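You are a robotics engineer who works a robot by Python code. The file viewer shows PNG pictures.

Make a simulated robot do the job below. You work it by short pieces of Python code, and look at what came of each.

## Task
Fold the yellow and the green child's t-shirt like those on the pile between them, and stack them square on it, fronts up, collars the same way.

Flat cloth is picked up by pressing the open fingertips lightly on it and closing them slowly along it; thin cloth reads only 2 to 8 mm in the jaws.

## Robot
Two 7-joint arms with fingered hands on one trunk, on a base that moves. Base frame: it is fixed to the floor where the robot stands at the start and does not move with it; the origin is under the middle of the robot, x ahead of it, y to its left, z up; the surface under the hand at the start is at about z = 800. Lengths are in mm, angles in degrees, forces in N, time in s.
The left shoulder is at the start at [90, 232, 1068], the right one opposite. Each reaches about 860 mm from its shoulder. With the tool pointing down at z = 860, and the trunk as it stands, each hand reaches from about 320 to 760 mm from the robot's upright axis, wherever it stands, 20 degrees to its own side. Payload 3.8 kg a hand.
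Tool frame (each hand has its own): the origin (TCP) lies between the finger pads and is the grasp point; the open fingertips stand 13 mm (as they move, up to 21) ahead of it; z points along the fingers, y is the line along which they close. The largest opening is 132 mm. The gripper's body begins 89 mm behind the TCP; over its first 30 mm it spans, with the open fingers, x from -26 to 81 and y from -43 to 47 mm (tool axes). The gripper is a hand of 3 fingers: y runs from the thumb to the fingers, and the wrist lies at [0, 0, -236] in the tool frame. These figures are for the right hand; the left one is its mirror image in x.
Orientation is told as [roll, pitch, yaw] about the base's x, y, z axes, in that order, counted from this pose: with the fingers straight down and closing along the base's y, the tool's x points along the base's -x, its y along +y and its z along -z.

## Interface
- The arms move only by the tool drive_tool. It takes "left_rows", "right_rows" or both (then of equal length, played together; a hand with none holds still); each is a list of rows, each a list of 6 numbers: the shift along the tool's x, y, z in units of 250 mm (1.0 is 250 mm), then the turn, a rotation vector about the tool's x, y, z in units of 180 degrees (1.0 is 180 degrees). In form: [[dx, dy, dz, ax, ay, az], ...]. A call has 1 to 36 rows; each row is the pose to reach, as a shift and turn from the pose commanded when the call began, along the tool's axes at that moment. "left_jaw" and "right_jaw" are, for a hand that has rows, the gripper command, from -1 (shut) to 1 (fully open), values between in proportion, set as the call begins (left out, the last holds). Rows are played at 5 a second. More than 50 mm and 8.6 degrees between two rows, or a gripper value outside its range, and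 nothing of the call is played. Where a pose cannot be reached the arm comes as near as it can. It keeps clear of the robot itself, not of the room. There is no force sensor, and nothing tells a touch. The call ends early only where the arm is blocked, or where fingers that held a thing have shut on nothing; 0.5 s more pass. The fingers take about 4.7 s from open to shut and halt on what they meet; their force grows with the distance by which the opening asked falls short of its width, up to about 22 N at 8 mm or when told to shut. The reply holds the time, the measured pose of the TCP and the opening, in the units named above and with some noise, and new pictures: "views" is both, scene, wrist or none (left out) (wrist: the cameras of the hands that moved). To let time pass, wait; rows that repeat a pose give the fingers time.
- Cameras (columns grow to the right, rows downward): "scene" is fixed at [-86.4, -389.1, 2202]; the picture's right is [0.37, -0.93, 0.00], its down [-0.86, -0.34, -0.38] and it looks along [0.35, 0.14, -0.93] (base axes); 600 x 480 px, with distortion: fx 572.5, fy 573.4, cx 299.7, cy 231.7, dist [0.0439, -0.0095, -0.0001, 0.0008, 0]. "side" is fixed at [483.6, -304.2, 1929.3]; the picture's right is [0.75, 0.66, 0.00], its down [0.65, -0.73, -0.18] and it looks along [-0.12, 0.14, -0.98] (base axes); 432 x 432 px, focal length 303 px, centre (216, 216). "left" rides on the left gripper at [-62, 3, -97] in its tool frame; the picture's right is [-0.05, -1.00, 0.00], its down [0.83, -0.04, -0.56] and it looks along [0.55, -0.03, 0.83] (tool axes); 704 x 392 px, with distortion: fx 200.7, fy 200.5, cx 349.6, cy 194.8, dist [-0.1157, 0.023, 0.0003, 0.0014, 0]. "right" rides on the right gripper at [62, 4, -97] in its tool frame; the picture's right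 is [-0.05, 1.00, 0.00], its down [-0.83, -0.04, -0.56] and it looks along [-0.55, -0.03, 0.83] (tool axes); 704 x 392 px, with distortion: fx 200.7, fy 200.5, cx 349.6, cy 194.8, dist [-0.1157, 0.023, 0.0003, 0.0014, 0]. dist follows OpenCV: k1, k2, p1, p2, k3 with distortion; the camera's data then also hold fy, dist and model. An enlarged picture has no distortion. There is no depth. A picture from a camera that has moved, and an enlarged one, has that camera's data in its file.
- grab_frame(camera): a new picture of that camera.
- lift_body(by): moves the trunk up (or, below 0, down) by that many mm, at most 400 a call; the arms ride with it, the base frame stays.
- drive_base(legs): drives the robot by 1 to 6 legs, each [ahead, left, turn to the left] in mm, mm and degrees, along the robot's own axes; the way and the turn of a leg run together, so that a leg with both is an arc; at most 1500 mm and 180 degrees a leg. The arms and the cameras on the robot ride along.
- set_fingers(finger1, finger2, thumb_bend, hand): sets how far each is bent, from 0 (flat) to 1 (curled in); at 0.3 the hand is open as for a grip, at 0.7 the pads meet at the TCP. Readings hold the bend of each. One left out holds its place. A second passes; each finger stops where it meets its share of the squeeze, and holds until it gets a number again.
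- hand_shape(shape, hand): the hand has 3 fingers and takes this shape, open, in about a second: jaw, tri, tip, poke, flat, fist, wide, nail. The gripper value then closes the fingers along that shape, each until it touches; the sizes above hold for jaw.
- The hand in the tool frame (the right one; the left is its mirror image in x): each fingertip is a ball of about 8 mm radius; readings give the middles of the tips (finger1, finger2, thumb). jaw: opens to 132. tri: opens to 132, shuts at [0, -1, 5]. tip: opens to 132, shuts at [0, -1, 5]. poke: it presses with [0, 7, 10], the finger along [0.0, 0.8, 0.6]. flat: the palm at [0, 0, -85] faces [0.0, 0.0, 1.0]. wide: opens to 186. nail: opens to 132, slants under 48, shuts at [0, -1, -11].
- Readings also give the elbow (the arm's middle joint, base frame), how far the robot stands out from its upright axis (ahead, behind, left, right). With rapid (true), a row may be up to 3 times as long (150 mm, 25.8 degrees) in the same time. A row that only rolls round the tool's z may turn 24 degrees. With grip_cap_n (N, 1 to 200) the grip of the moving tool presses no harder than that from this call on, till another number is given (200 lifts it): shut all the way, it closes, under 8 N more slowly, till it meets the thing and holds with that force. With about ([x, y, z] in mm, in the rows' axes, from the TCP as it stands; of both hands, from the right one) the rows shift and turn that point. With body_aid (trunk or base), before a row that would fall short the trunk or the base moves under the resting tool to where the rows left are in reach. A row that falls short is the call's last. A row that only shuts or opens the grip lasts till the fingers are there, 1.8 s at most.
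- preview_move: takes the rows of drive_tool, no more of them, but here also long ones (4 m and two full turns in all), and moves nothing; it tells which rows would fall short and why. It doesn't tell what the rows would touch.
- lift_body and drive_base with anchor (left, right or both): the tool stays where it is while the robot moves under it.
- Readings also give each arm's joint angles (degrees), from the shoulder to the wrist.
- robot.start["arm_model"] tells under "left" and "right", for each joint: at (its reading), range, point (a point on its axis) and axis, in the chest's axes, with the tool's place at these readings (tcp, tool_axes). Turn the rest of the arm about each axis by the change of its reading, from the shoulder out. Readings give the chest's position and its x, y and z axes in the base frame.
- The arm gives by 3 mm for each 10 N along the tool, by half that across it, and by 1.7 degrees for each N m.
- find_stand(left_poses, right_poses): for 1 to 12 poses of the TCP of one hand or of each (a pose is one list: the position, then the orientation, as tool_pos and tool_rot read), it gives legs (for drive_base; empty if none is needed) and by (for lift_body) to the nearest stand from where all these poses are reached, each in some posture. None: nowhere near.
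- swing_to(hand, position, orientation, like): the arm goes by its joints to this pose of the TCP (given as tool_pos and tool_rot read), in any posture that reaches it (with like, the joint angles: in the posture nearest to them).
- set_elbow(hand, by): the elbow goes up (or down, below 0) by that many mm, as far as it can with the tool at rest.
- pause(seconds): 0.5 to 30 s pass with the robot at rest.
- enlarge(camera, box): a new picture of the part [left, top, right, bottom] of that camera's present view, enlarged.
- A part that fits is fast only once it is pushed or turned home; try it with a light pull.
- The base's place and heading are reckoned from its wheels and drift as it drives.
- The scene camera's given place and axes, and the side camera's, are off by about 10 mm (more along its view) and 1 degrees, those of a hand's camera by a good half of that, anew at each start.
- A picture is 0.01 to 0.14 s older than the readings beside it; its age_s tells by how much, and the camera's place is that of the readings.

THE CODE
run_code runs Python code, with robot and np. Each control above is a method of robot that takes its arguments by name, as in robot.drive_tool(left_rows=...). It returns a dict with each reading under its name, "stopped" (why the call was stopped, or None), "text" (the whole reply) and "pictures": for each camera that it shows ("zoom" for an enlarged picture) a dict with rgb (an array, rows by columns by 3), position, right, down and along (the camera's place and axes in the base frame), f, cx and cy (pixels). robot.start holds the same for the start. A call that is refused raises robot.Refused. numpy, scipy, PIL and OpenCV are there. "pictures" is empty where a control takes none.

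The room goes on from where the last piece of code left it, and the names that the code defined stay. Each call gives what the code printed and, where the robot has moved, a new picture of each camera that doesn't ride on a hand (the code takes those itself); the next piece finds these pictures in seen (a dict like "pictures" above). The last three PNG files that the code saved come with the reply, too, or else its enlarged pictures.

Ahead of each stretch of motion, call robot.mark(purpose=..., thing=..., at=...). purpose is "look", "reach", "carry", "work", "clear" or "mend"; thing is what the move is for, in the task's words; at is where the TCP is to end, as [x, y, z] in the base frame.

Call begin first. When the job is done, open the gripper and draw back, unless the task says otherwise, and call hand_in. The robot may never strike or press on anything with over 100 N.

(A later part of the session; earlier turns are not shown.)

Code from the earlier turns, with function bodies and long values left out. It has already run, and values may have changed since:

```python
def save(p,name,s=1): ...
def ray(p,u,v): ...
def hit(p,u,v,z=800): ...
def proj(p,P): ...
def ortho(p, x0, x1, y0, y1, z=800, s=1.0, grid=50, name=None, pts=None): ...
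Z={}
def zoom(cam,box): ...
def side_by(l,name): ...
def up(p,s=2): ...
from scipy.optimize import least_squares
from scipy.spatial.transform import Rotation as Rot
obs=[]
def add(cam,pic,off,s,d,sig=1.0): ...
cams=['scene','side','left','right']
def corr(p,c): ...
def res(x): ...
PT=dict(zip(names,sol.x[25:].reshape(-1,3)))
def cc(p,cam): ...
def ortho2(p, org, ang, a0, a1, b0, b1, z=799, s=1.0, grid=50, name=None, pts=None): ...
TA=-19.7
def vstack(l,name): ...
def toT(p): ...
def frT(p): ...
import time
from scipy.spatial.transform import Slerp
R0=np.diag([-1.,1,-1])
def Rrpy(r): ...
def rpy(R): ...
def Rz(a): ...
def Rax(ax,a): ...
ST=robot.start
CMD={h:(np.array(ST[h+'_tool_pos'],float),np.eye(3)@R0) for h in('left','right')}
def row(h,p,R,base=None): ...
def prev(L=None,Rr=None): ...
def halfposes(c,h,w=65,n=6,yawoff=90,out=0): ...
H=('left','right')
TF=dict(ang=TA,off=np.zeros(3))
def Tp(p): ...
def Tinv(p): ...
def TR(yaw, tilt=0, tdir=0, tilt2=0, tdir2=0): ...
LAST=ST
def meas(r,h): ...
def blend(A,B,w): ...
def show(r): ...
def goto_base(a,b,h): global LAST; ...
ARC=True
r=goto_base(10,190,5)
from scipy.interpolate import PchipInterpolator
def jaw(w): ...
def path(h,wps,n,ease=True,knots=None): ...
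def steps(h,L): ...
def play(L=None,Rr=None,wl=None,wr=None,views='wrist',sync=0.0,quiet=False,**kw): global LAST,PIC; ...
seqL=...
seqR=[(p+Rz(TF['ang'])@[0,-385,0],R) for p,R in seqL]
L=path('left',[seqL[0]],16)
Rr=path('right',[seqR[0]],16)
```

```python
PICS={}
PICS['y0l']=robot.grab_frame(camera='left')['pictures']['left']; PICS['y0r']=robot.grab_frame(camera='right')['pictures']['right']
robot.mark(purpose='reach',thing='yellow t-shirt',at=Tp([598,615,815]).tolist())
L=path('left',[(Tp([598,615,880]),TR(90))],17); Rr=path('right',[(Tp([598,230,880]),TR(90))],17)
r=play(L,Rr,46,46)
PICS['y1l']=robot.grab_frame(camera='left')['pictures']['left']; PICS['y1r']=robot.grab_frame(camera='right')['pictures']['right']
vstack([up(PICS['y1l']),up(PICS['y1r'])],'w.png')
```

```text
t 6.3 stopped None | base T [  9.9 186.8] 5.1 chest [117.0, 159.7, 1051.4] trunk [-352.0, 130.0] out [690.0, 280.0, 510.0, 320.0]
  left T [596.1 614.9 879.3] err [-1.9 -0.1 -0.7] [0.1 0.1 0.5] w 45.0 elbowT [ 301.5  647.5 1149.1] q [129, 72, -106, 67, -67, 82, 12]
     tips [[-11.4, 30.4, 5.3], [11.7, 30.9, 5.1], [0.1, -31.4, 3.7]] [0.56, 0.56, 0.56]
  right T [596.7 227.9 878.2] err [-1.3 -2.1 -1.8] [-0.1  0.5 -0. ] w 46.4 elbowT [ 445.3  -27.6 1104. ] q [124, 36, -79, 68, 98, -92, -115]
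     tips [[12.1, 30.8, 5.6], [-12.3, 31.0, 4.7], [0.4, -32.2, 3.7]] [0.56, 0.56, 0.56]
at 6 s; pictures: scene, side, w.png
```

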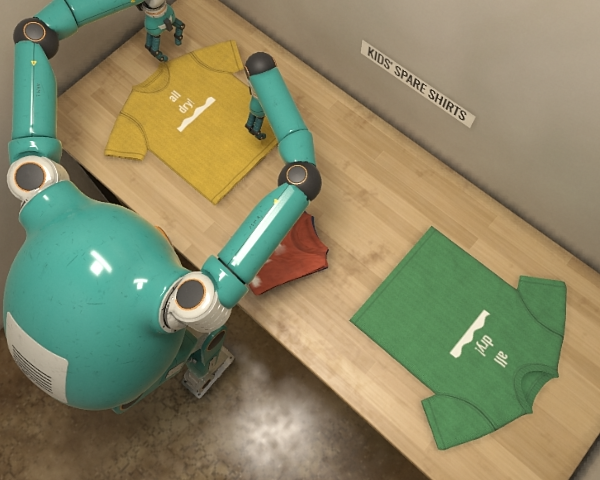

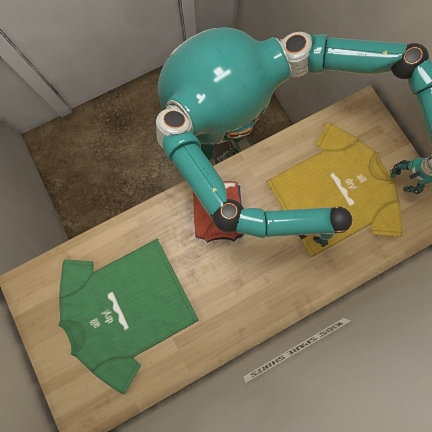

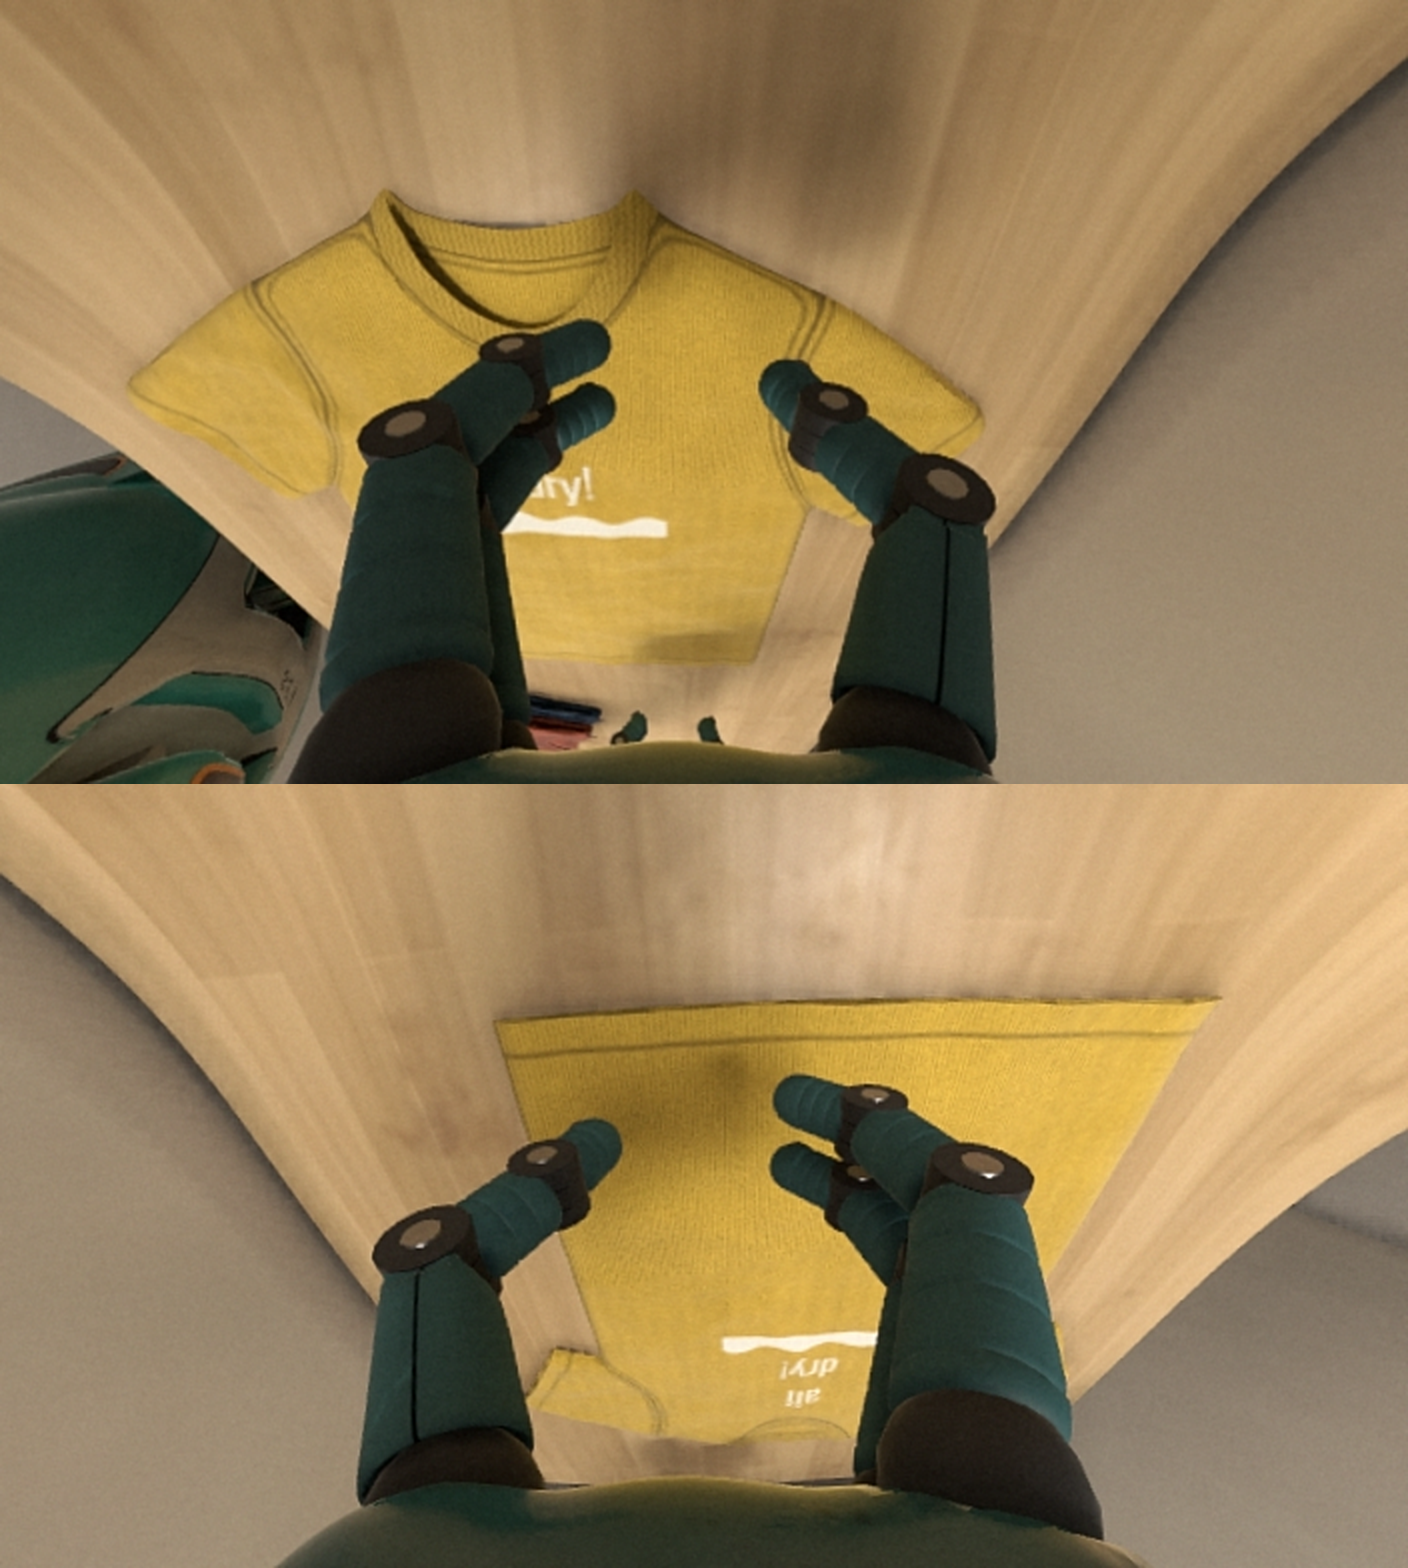

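```python
obs2=[(n,c,p,u,v,s,0) for n,c,p,u,v,s in obs]
def add2(cam,pic,s,d,stand,sig=1.0,off=(0,0)):
    for k,(u,v) in d.items(): obs2.append((k,cam,pic,(u-off[0]+.5)/s-.5,(v-off[1]+.5)/s-.5,sig,stand))
add2('left',PICS['y1l'],2,dict(yCn=(386,190),yCf=(636,191),yShn=(252,285),yShf=(824,297),yAf=(806,509),yHf=(756,660),yPf=(667,519)),1,1.2)
add2('right',PICS['y1r'],2,dict(yHf=(495,1022),yHn=(1222,999),yAf=(601,1362),ySf1=(553,1349),yPf=(722,1339)),1,1.2,off=(0,784))
add2('side',Z['sdY'],2,dict(yCn=(1887,218),yCf=(1977,357)),0,2,off=(1200,0))
add2('scene',Z['scY'],2,dict(yCf=(399,192)),0,2)
obs2=[o for o in obs2 if not(o[0]=='yPf' and o[1]=='left')]
add2('left',PICS['y1l'],2,dict(yPf=(667,536)),1,1.2)
tipobs=[('left',PICS['y1l'],[(585,345),(592,405),(783,383)],[(-12,30.7,5.2),(12,30.7,5.2),(0,-31.7,3.9)],meas(LAST,'left')),
        ('right',PICS['y1r'],[(799,316),(793,380),(598,358)],[(12,30.9,5.2),(-12,30.9,5.2),(0,-32,3.9)],meas(LAST,'right'))]
def corrh(p,c):
    B=np.stack([p['right'],p['down'],p['along']],1)
    q=dict(p); q['position']=np.array(p['position'])+B@c[:3]
    B2=B@Rot.from_rotvec(np.radians(c[3:6])).as_matrix()
    q['right'],q['down'],q['along']=B2.T
    return q
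names2=sorted({o[0] for o in obs2})
P0=[PT[n] if n in PT else hit(*[o for o in obs2 if o[0]==n][0][2:5],800) for n in names2]
def res2(x):
    C=x[:24].reshape(4,6); zt=x[24]; D=x[25:28]; E=x[28:34].reshape(2,3); P=x[34:].reshape(-1,3); r=[]
    for n,c,p,u,v,s,st in obs2:
        X=P[names2.index(n)]
        if st==1: X=Rz(D[2])@(X-[72,172,0])+[72+D[0],172+D[1],0]+E[H.index(c)]
        q=(corrh if c in H else corr)(p,C[cams.index(c)])
        r+=list((proj(q,X)[0]-[u,v])/s)
    for c,p,uv,tp,(pp,R) in tipobs:
        r+=list(((proj(corrh(p,C[cams.index(c)]),pp+np.array(tp)@R.T)-np.array(uv)/2)/2.0).ravel())
    r+=list(C[0]/[8,8,12,.7,.7,.7])+list(C[1]/[8,8,12,.7,.7,.7])+list(C[2]/[4,4,4,.6,.6,.6])+list(C[3]/[4,4,4,.6,.6,.6])
    r+=list(D/[5,5,.5])+list(E.ravel()/2)
    r.append((zt-800)/8)
    for n,p in zip(names2,P):
        if n[0] in 'yg': r.append((p[2]-zt-4)/1.5)
        if n[0]=='t': r.append((p[2]-zt)/1)
    return np.array(r)
sol2=least_squares(res2,np.r_[np.zeros(24),798,np.zeros(9),np.ravel(P0)],loss='soft_l1')
x=sol2.x; C2=dict(zip(cams,x[:24].reshape(4,6))); print({k:np.round(v,2).tolist() for k,v in C2.items()},'zt',x[24],'D',x[25:28].round(2).tolist(),'E',x[28:34],sol2.cost)
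PT2=dict(zip(names2,x[34:].reshape(-1,3)))
for n in names2: print(n,toT(PT2[n]),end='; ')
r=res2(x)[:2*len(obs2)].reshape(-1,2)
print([(o[0],o[1],np.round(e,1).tolist()) for o,e in zip(obs2,r) if np.abs(e).max()>1.5]); print(res2(x)[2*len(obs2):2*len(obs2)+12])
```

```text
{'scene': [-6.29, -9.23, -0.77, 0.98, 0.88, 0.04], 'side': [-0.3, -4.23, 5.43, -0.28, -0.24, 0.16], 'left': [4.4, -2.32, -4.3, -0.4, 0.41, 0.75], 'right': [-0.4, 4.13, -1.58, -0.96, 0.43, 0.1]} zt 796.8827740345748 D [-2.48, -0.22, -0.05] E [-0.   1.6  0.4 -0.3 -1.7  3.6] 29.761047372395442
gAf [ 684.5 -524.2  799.8]; gAn [ 346.4 -524.9  800.5]; gCf [ 568.3 -714.6  800.8]; gCn [ 459.  -714.5  800.7]; gHf [ 683.1 -264.9  800.9]; gHn [ 348.7 -261.2  801. ]; gPf [ 586.  -496.3  801.7]; gPn [ 444.7 -495.3  801.5]; gSf1 [ 718.5 -511.   800.9]; gSf2 [ 775.9 -604.3  801.1]; gShf [ 655.4 -672.4  800.9]; gShn [ 372.  -672.8  800.8]; gSn1 [ 310.9 -510.2  800.9]; gSn2 [ 253.6 -602.8  801.1]; rCl [490.7 -14.9 827.5]; rCr [ 450.3 -105.8  828.2]; tL [200.9 795.4 796.8]; yAf [687.2 467.4 801.6]; yAn [350.5 469.1 800.5]; yCf [574.9 658.5 800.1]; yCn [465.5 658.8 800.4]; yHf [684.8 206.9 800.3]; yHn [351.3 207.1 800.5]; yPf [589.5 439.4 803. ]; yPn [448.3 440.8 801.1]; ySf1 [722.6 452.7 800.7]; ySf2 [780.8 545.3 800.8]; yShf [662.  616.7 800.6]; yShn [377.2 616.2 801.6]; ySn1 [314.8 456.8 800.9]; ySn2 [257.9 547.6 800.9]; [('gAf', 'right', [-1.8, -0.1]), ('yAf', 'left', [1.8, 0.1])]
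[-0.6 -1.2 -0.2  0.2  1.2 -0.   0.3 -1.2  0.2  0.2 -1.9  0.4]
at 6 s; pictures: none, as the robot has not moved
```

```python
def cc(p,cam): return (corrh if cam in H else corr)(p,C2[cam])
TF['off']=np.array([-2.5,-0.2,0])
for h in H: CMD[h]=(meas(LAST,h)[0],CMD[h][1])
L=path('left',[(Tp([604,615,814]),TR(90))],7); Rr=path('right',[(Tp([604,228,815]),TR(90))],7)
r=play(L,Rr)
def wz(name='w.png',boxl=(250,120,450,240),boxr=(250,120,450,240)):
    a=zoom('left',list(boxl)); b=zoom('right',list(boxr)); side_by([a,b],name); return a,b
vstack([up(PIC['left']),up(PIC['right'])],'w.png')
```

```text
t 8.1 stopped None | base T [ 12.2 187.8] 5.1 chest [116.9, 159.5, 1050.5] trunk [-352.0, 130.0] out [700.0, 280.0, 510.0, 320.0]
  left T [603.3 614.7 815.4] err [-0.7 -0.3  1.4] [0.2 0.  0.4] w 45.0 elbowT [ 314.8  647.2 1120.1] q [122, 70, -106, 66, -68, 75, 12]
     tips [[-11.4, 30.4, 5.3], [11.7, 30.9, 5.1], [0.1, -31.4, 3.7]] [0.56, 0.56, 0.56]
  right T [603.9 228.1 816.2] err [-0.1  0.1  1.2] [-0.2  0.4 -0.1] w 46.8 elbowT [ 450.1  -24.6 1074.1] q [119, 34, -82, 68, 96, -86, -116]
     tips [[12.1, 30.8, 5.6], [-12.3, 31.0, 4.7], [0.4, -32.2, 3.7]] [0.56, 0.56, 0.56]
at 8 s; pictures: scene, side, w.png
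```

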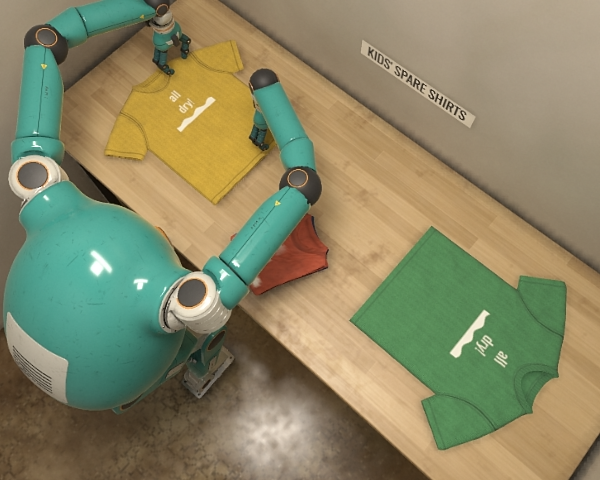

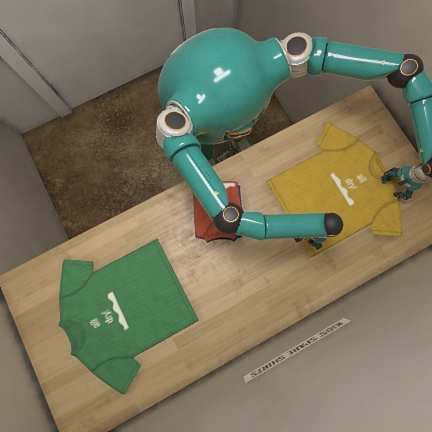

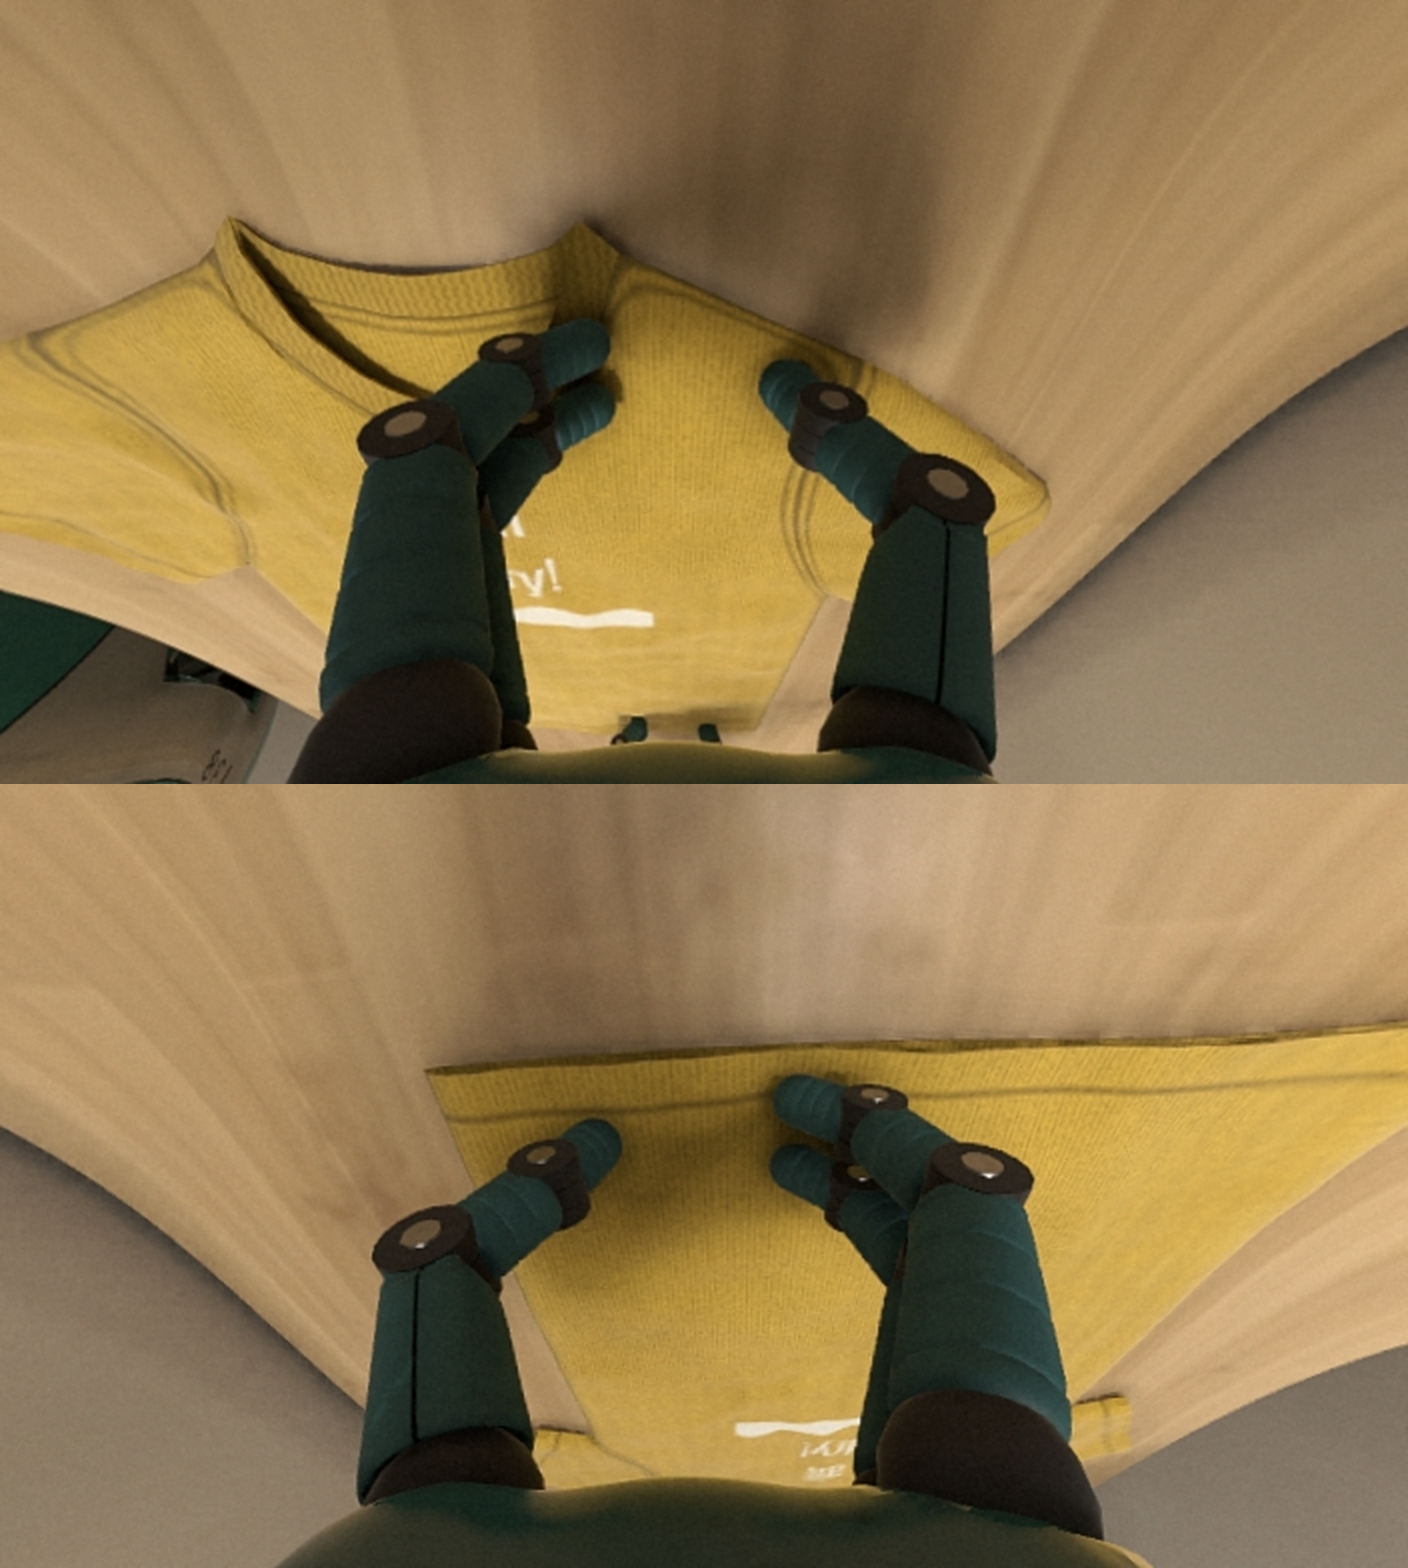

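```python
def tri(lst):
    A=np.zeros((3,3));b=np.zeros(3)
    for p,u,v in lst:
        d=ray(p,u,v); d/=np.linalg.norm(d); M=np.eye(3)-np.outer(d,d); A+=M; b+=M@p['position']
    X=np.linalg.solve(A,b); return X,[np.round(proj(p,X)[0]-[u,v],1).tolist() for p,u,v in lst]
PICS['y2l']=robot.grab_frame(camera='left')['pictures']['left']; PICS['y2r']=robot.grab_frame(camera='right')['pictures']['right']
h2=lambda u,v:((u+.5)/2-.5,(v+.5)/2-.5)
for nm,c,a,b in [('Cn','l',(386,190),(232,217)),('Cf','l',(636,191),(583,222)),('Shn','l',(252,285),(25,335)),('Hf','r',(495,238),(427,288)),('Pf','l',(667,536),(653,627))]:
    cam='left' if c=='l' else 'right'
    X,e=tri([(cc(PICS['y1'+c],cam),*h2(*a)),(cc(PICS['y2'+c],cam),*h2(*b))]); print(nm,Tinv(X),e)
for z in (798,801,804):
    print(z,Tinv(hit(cc(PICS['y2l'],'left'),*h2(232,217),z)),Tinv(hit(cc(PICS['y2l'],'left'),*h2(583,222),z)),Tinv(hit(cc(PICS['y2r'],'right'),*h2(427,288),z)))
print(PICS['y2l']['position'],PIC['left']['position'],PICS['y2r']['position'],PIC['right']['position'])
```

```text
Cn [465.2 660.  800.1] [[0.0, -0.0], [0.1, 0.0]]
Cf [576.5 661.1 812.9] [[0.2, 0.4], [-0.3, -0.6]]
Shn [377.6 617.8 802.9] [[-0.3, -0.4], [1.2, 0.6]]
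Hf [685.  204.2 803.7] [[-0.2, -0.2], [0.3, 0.3]]
Pf [589.5 443.2 807.6] [[0.0, 0.0], [-0.0, -0.0]]
798 [462.7 659.6 798. ] [572.8 657.9 798. ] [689.3 205.7 798. ]
801 [466.3 660.2 801. ] [573.5 658.5 801. ] [687.1 204.8 801. ]
804 [469.9 660.7 804. ] [574.3 659.1 804. ] [684.9 203.8 804. ]
[789.6 434.9 913.3] [789.6 434.9 913.3] [619.  -46.  914.1] [619.  -46.  914.1]
at 8 s; pictures: none, as the robot has not moved
```

```python
L=path('left',[(Tp([604,615,808.5]),TR(90))],3); Rr=path('right',[(Tp([604,228,809.5]),TR(90))],3)
r=play(L,Rr)
a,b=wz()
```

```text
t 8.9 stopped None | base T [ 12.2 187.8] 5.1 chest [115.5, 159.2, 1050.7] trunk [-352.0, 130.0] out [700.0, 280.0, 500.0, 320.0]
  left T [603.4 614.8 814.5] err [-0.6 -0.2  6. ] [ 0.2 -0.1  0.4] w 46.4 elbowT [ 315.1  646.2 1119.2] q [122, 70, -106, 66, -68, 75, 12]
     tips [[-12.3, 30.6, 4.6], [12.3, 31.0, 5.0], [0.1, -31.4, 3.7]] [0.56, 0.56, 0.56]
  right T [603.5 228.  815.4] err [-0.5 -0.   5.9] [-0.   0.5 -0. ] w 46.1 elbowT [ 449.9  -24.6 1072. ] q [119, 34, -82, 67, 96, -86, -116]
     tips [[12.7, 30.6, 4.5], [-11.5, 30.6, 5.1], [0.4, -32.2, 3.7]] [0.57, 0.57, 0.56]
at 9 s; pictures: scene, side, w.png
```

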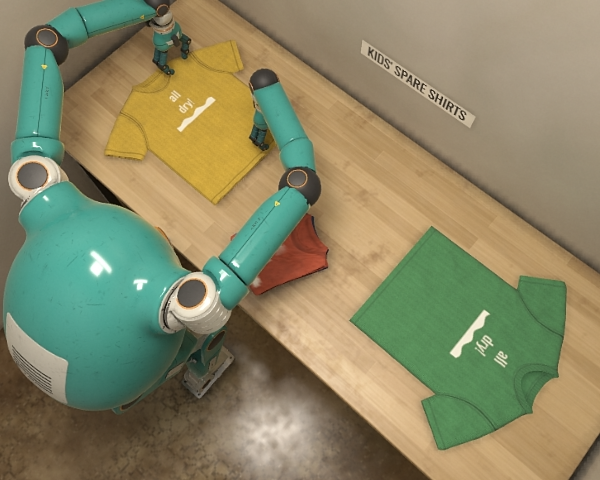

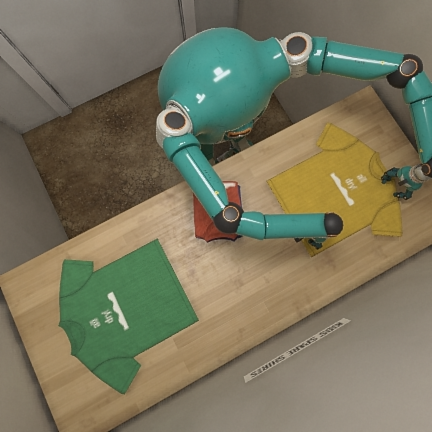

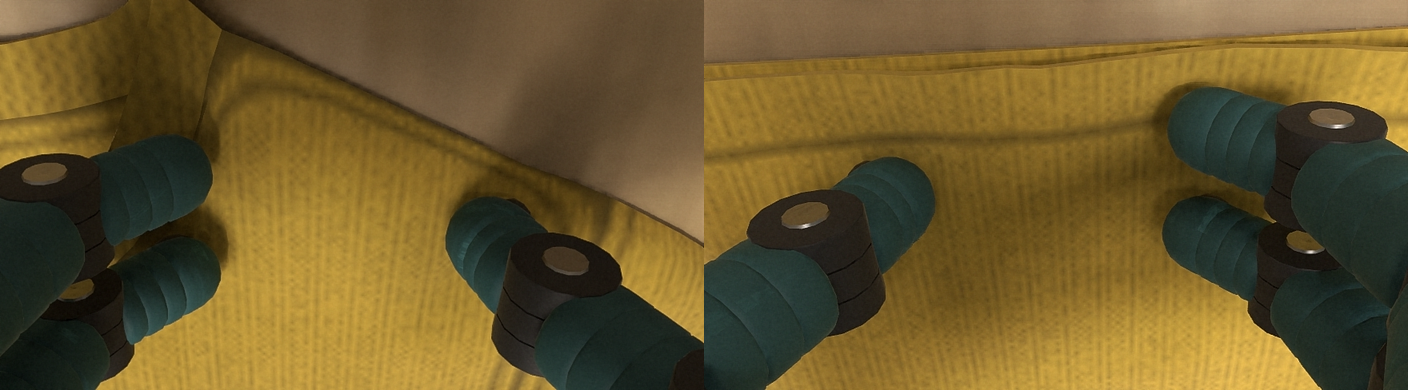

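```python
ZC=dict(left=815.0,right=815.8)
L=[(Tp([604,615,812]),TR(90,0.6,180))]*10; Rr=[(Tp([604,228,812.8]),TR(90,0.6,180))]*10
r=play(L,Rr,0,0)
a,b=wz()
vstack([up(PIC['left']),up(PIC['right'])],'w2.png')
```

```text
t 11.4 stopped None | base T [ 12.2 187.8] 5.1 chest [116.0, 159.3, 1050.5] trunk [-352.0, 130.0] out [680.0, 280.0, 500.0, 320.0]
  left T [603.1 614.3 815.9] err [-0.9 -0.7  3.9] [-0.3 -0.2  0.5] w 0.0 elbowT [ 315.1  646.2 1119.2] q [122, 70, -106, 65, -68, 75, 12]
     tips [[-12.1, 7.8, 5.4], [12.4, 10.2, 5.9], [-0.3, -10.2, 5.2]] [0.7, 0.69, 0.7]
  right T [603.3 228.2 816. ] err [-0.7  0.2  3.2] [-0.1 -0.1  0. ] w 0.4 elbowT [ 450.4  -25.6 1072.1] q [119, 34, -82, 67, 96, -86, -116]
     tips [[12.1, 9.3, 5.4], [-11.1, 8.6, 6.2], [0.5, -9.4, 3.9]] [0.7, 0.7, 0.7]
at 12 s; pictures: scene, side, w.png, w2.png
```

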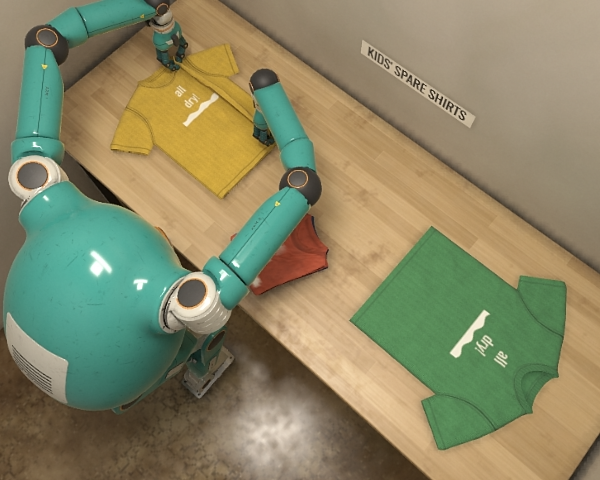

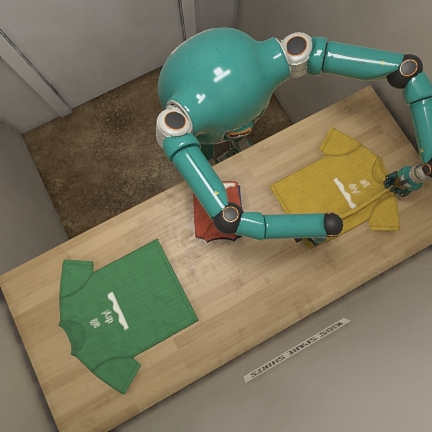

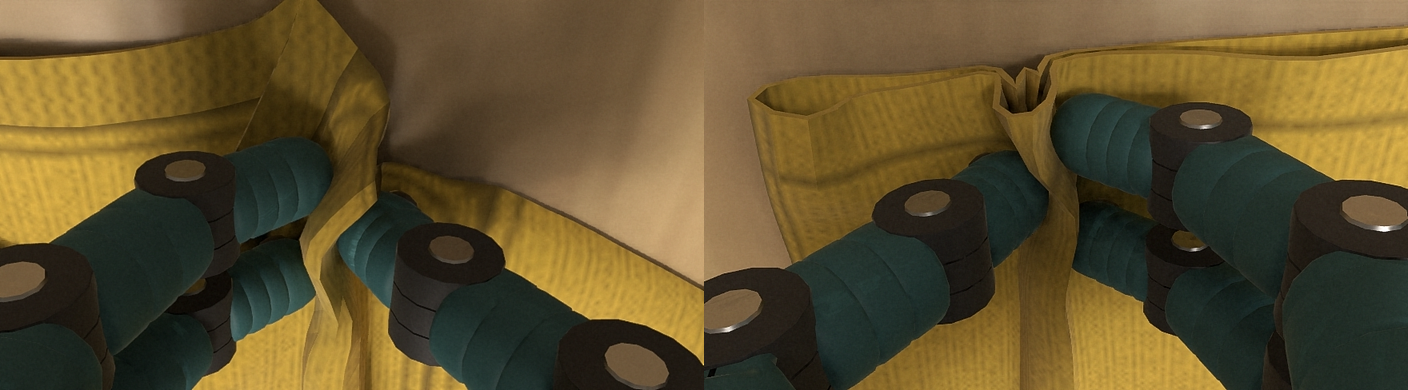

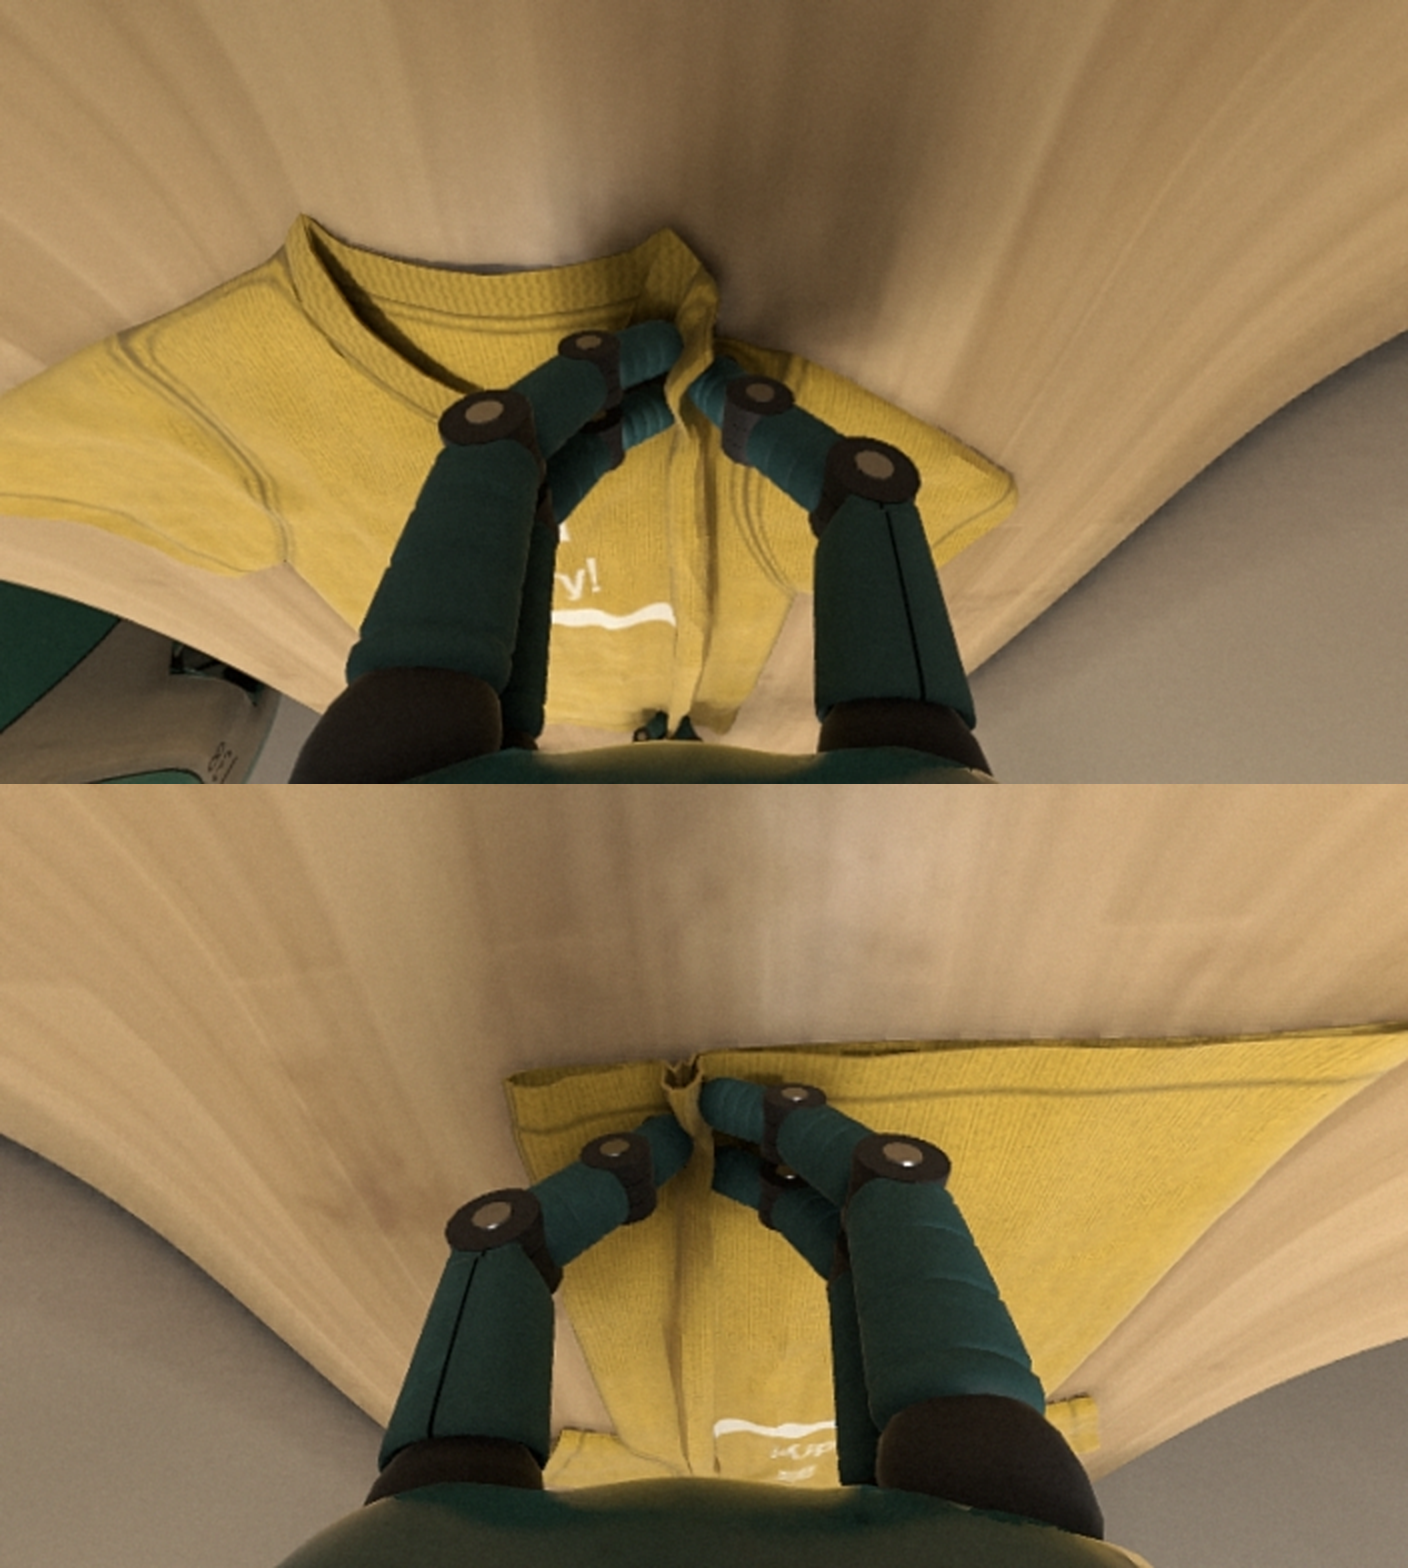

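```python
robot.mark(purpose='work',thing='yellow t-shirt',at=Tp([690,565,1170]).tolist())
W=388
def pair(wps,n,sgn=-1,**k):
    # wps: (T position of the left hand, R)
    return path('left',[(Tp(p),R) for p,R in wps],n,**k), path('right',[(Tp(np.array(p)+[0,sgn*W,0]),R) for p,R in wps],n,**k)
L,Rr=pair([([604,615,860],TR(90,3)),([612,605,980],TR(90,15))],10)
print(steps('left',L))
r=play(L,Rr)
vstack([up(PIC['left']),up(PIC['right'])],'w2.png')
```

```text
(np.float64(26.3), np.float64(2.6))
t 14.1 stopped None | base T [ 12.2 187.8] 5.1 chest [117.1, 159.5, 1050.4] trunk [-352.0, 130.0] out [680.0, 280.0, 530.0, 340.0]
  left T [611.5 605.1 980.5] err [-0.5  0.1  0.5] [-0.2  0.2  0.3] w 0.0 elbowT [ 260.   669.8 1184. ] q [139, 81, -103, 77, -73, 78, 18]
     tips [[-11.4, 6.8, 5.0], [12.2, 7.7, 4.5], [0.5, -7.0, 2.9]] [0.7, 0.7, 0.71]
  right T [612.6 217.3 980.6] err [0.6 0.3 0.6] [-0.2  0.2 -0.1] w 0.0 elbowT [ 432.3  -52.1 1165. ] q [134, 42, -78, 78, 93, -92, -109]
     tips [[12.1, 4.0, 4.7], [-12.7, 5.6, 5.3], [0.5, -7.4, 4.0]] [0.71, 0.71, 0.7]
at 14 s; pictures: scene, side, w2.png
```

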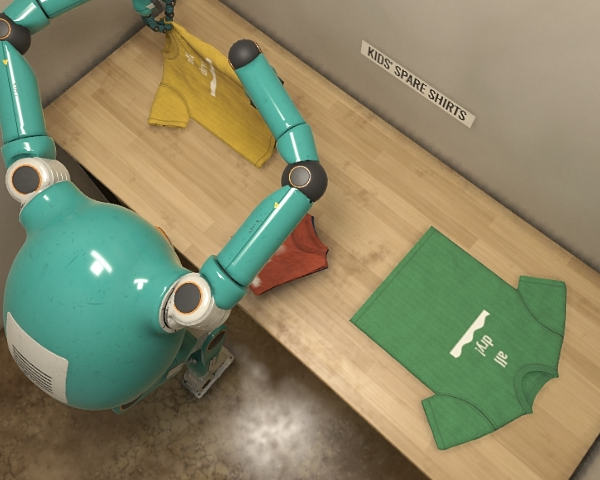

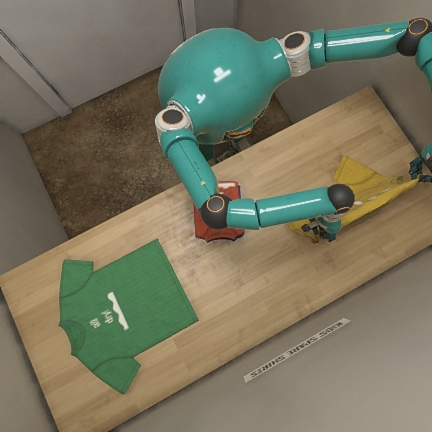

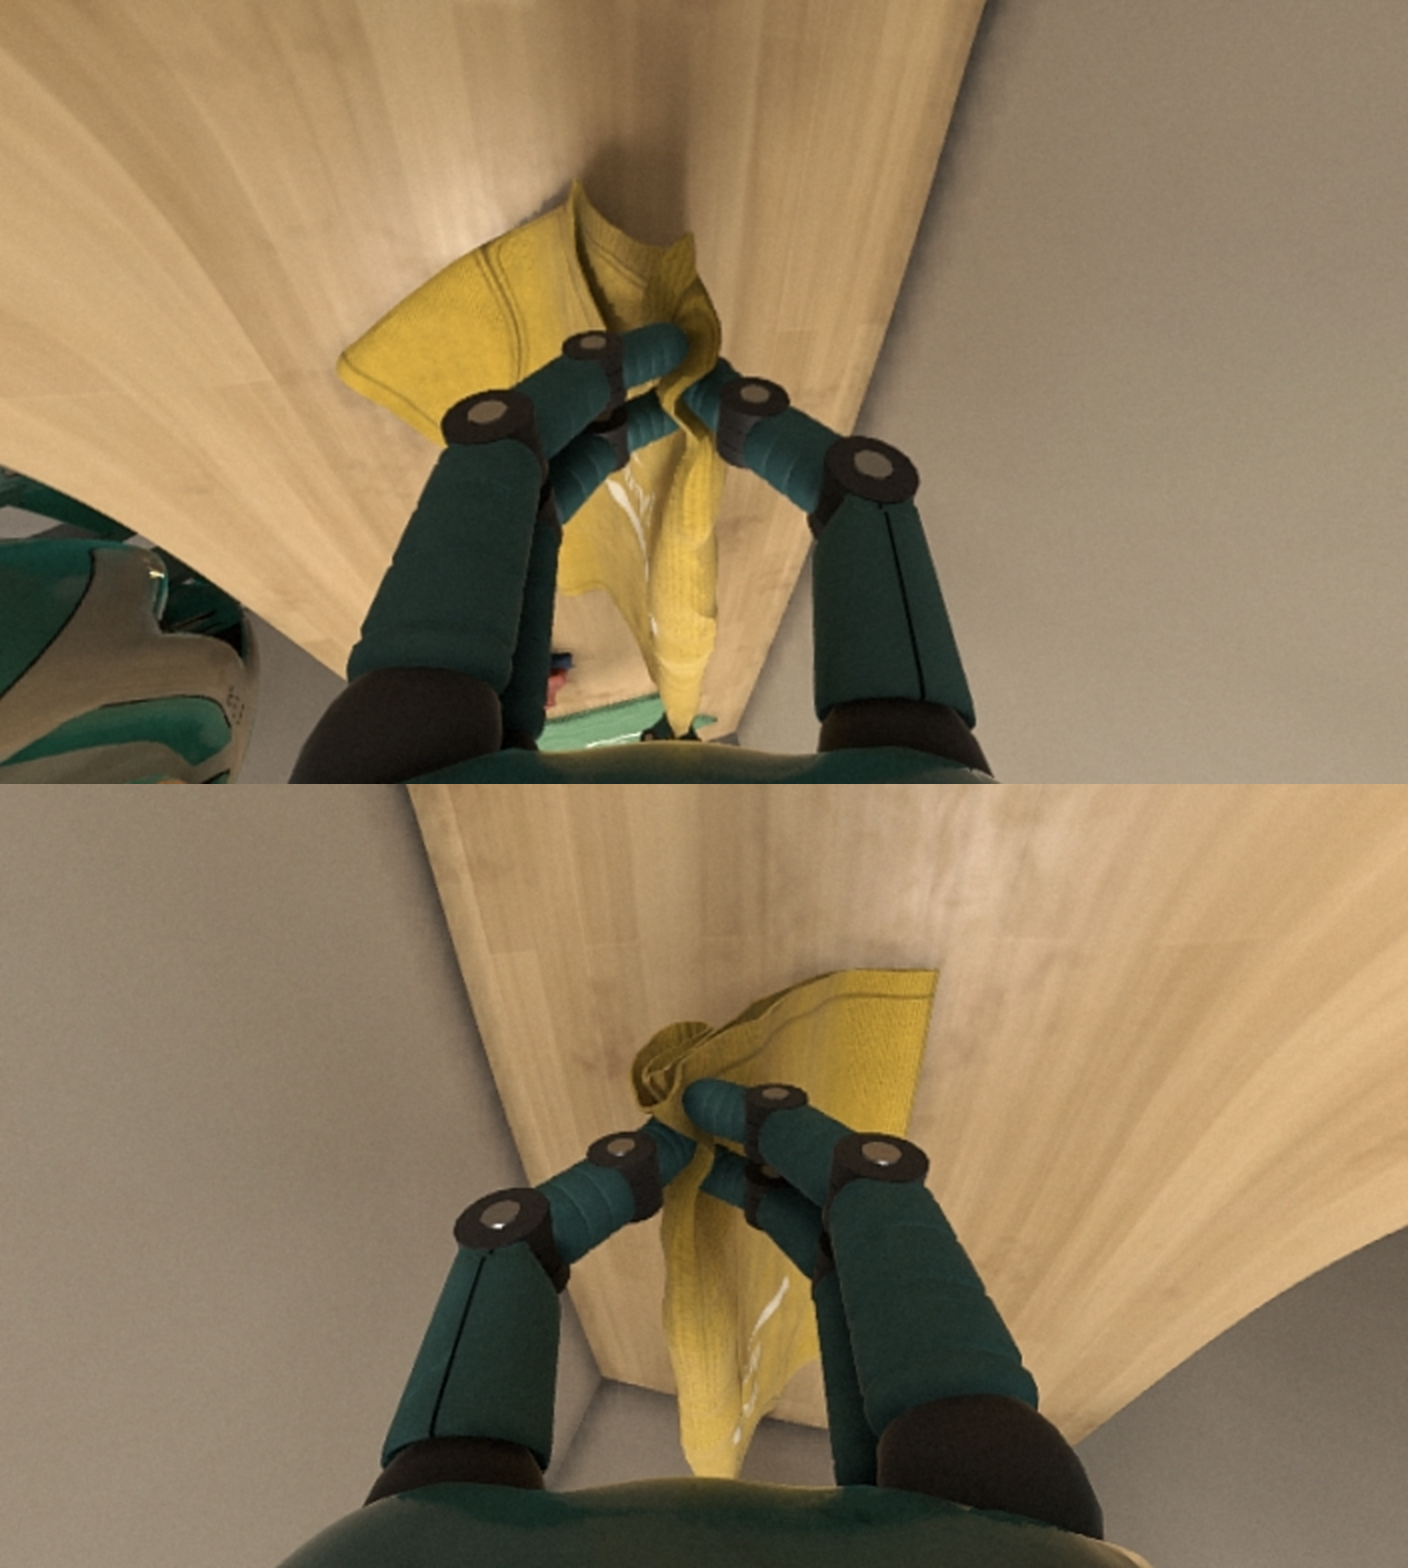

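```python
L,Rr=pair([([650,585,1090],TR(90,30)),([700,565,1165],TR(90,42))],12)
print(steps('left',L),prev(L,Rr))
r=play(L,Rr)
vstack([up(PIC['left']),up(PIC['right'])],'w2.png')
a=zoom('scene',[120,0,340,190]); b=zoom('side',[270,120,432,290]); side_by([a,b],'w.png')
```

```text
(np.float64(27.3), np.float64(3.5)) every row is in reach
left fingertips at the last pose, as now bent (base frame): [[850.0, 308.0, 1157.0], [842.0, 285.0, 1157.0], [854.0, 293.0, 1168.0]]
right fingertips at the last pose, as now bent (base frame): [[714.0, -81.0, 1159.0], [722.0, -58.0, 1157.0], [726.0, -72.0, 1168.0]]
t 17.4 stopped None | base T [ 12.2 187.8] 5.1 chest [117.2, 159.6, 1050.7] trunk [-352.0, 130.0] out [740.0, 280.0, 490.0, 340.0]
  left T [ 700.9  566.  1165.1] err [0.9 1.  0.1] [ 0.3 -0.   0.1] w 0.0 elbowT [ 274.   630.6 1228.9] q [150, 73, -97, 65, -80, 70, 19]
     tips [[-11.4, 6.8, 5.0], [12.2, 7.7, 4.5], [0.5, -7.0, 2.9]] [0.7, 0.71, 0.71]
  right T [ 702.1  178.4 1165.4] err [2.1 1.4 0.4] [-0.   0.  -0.3] w 0.0 elbowT [ 401.6  -61.1 1233.1] q [146, 46, -78, 69, 78, -88, -121]
     tips [[12.1, 4.0, 4.7], [-12.7, 5.6, 5.3], [0.5, -7.4, 4.0]] [0.71, 0.71, 0.7]
at 18 s; pictures: scene, side, w2.png, w.png
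```

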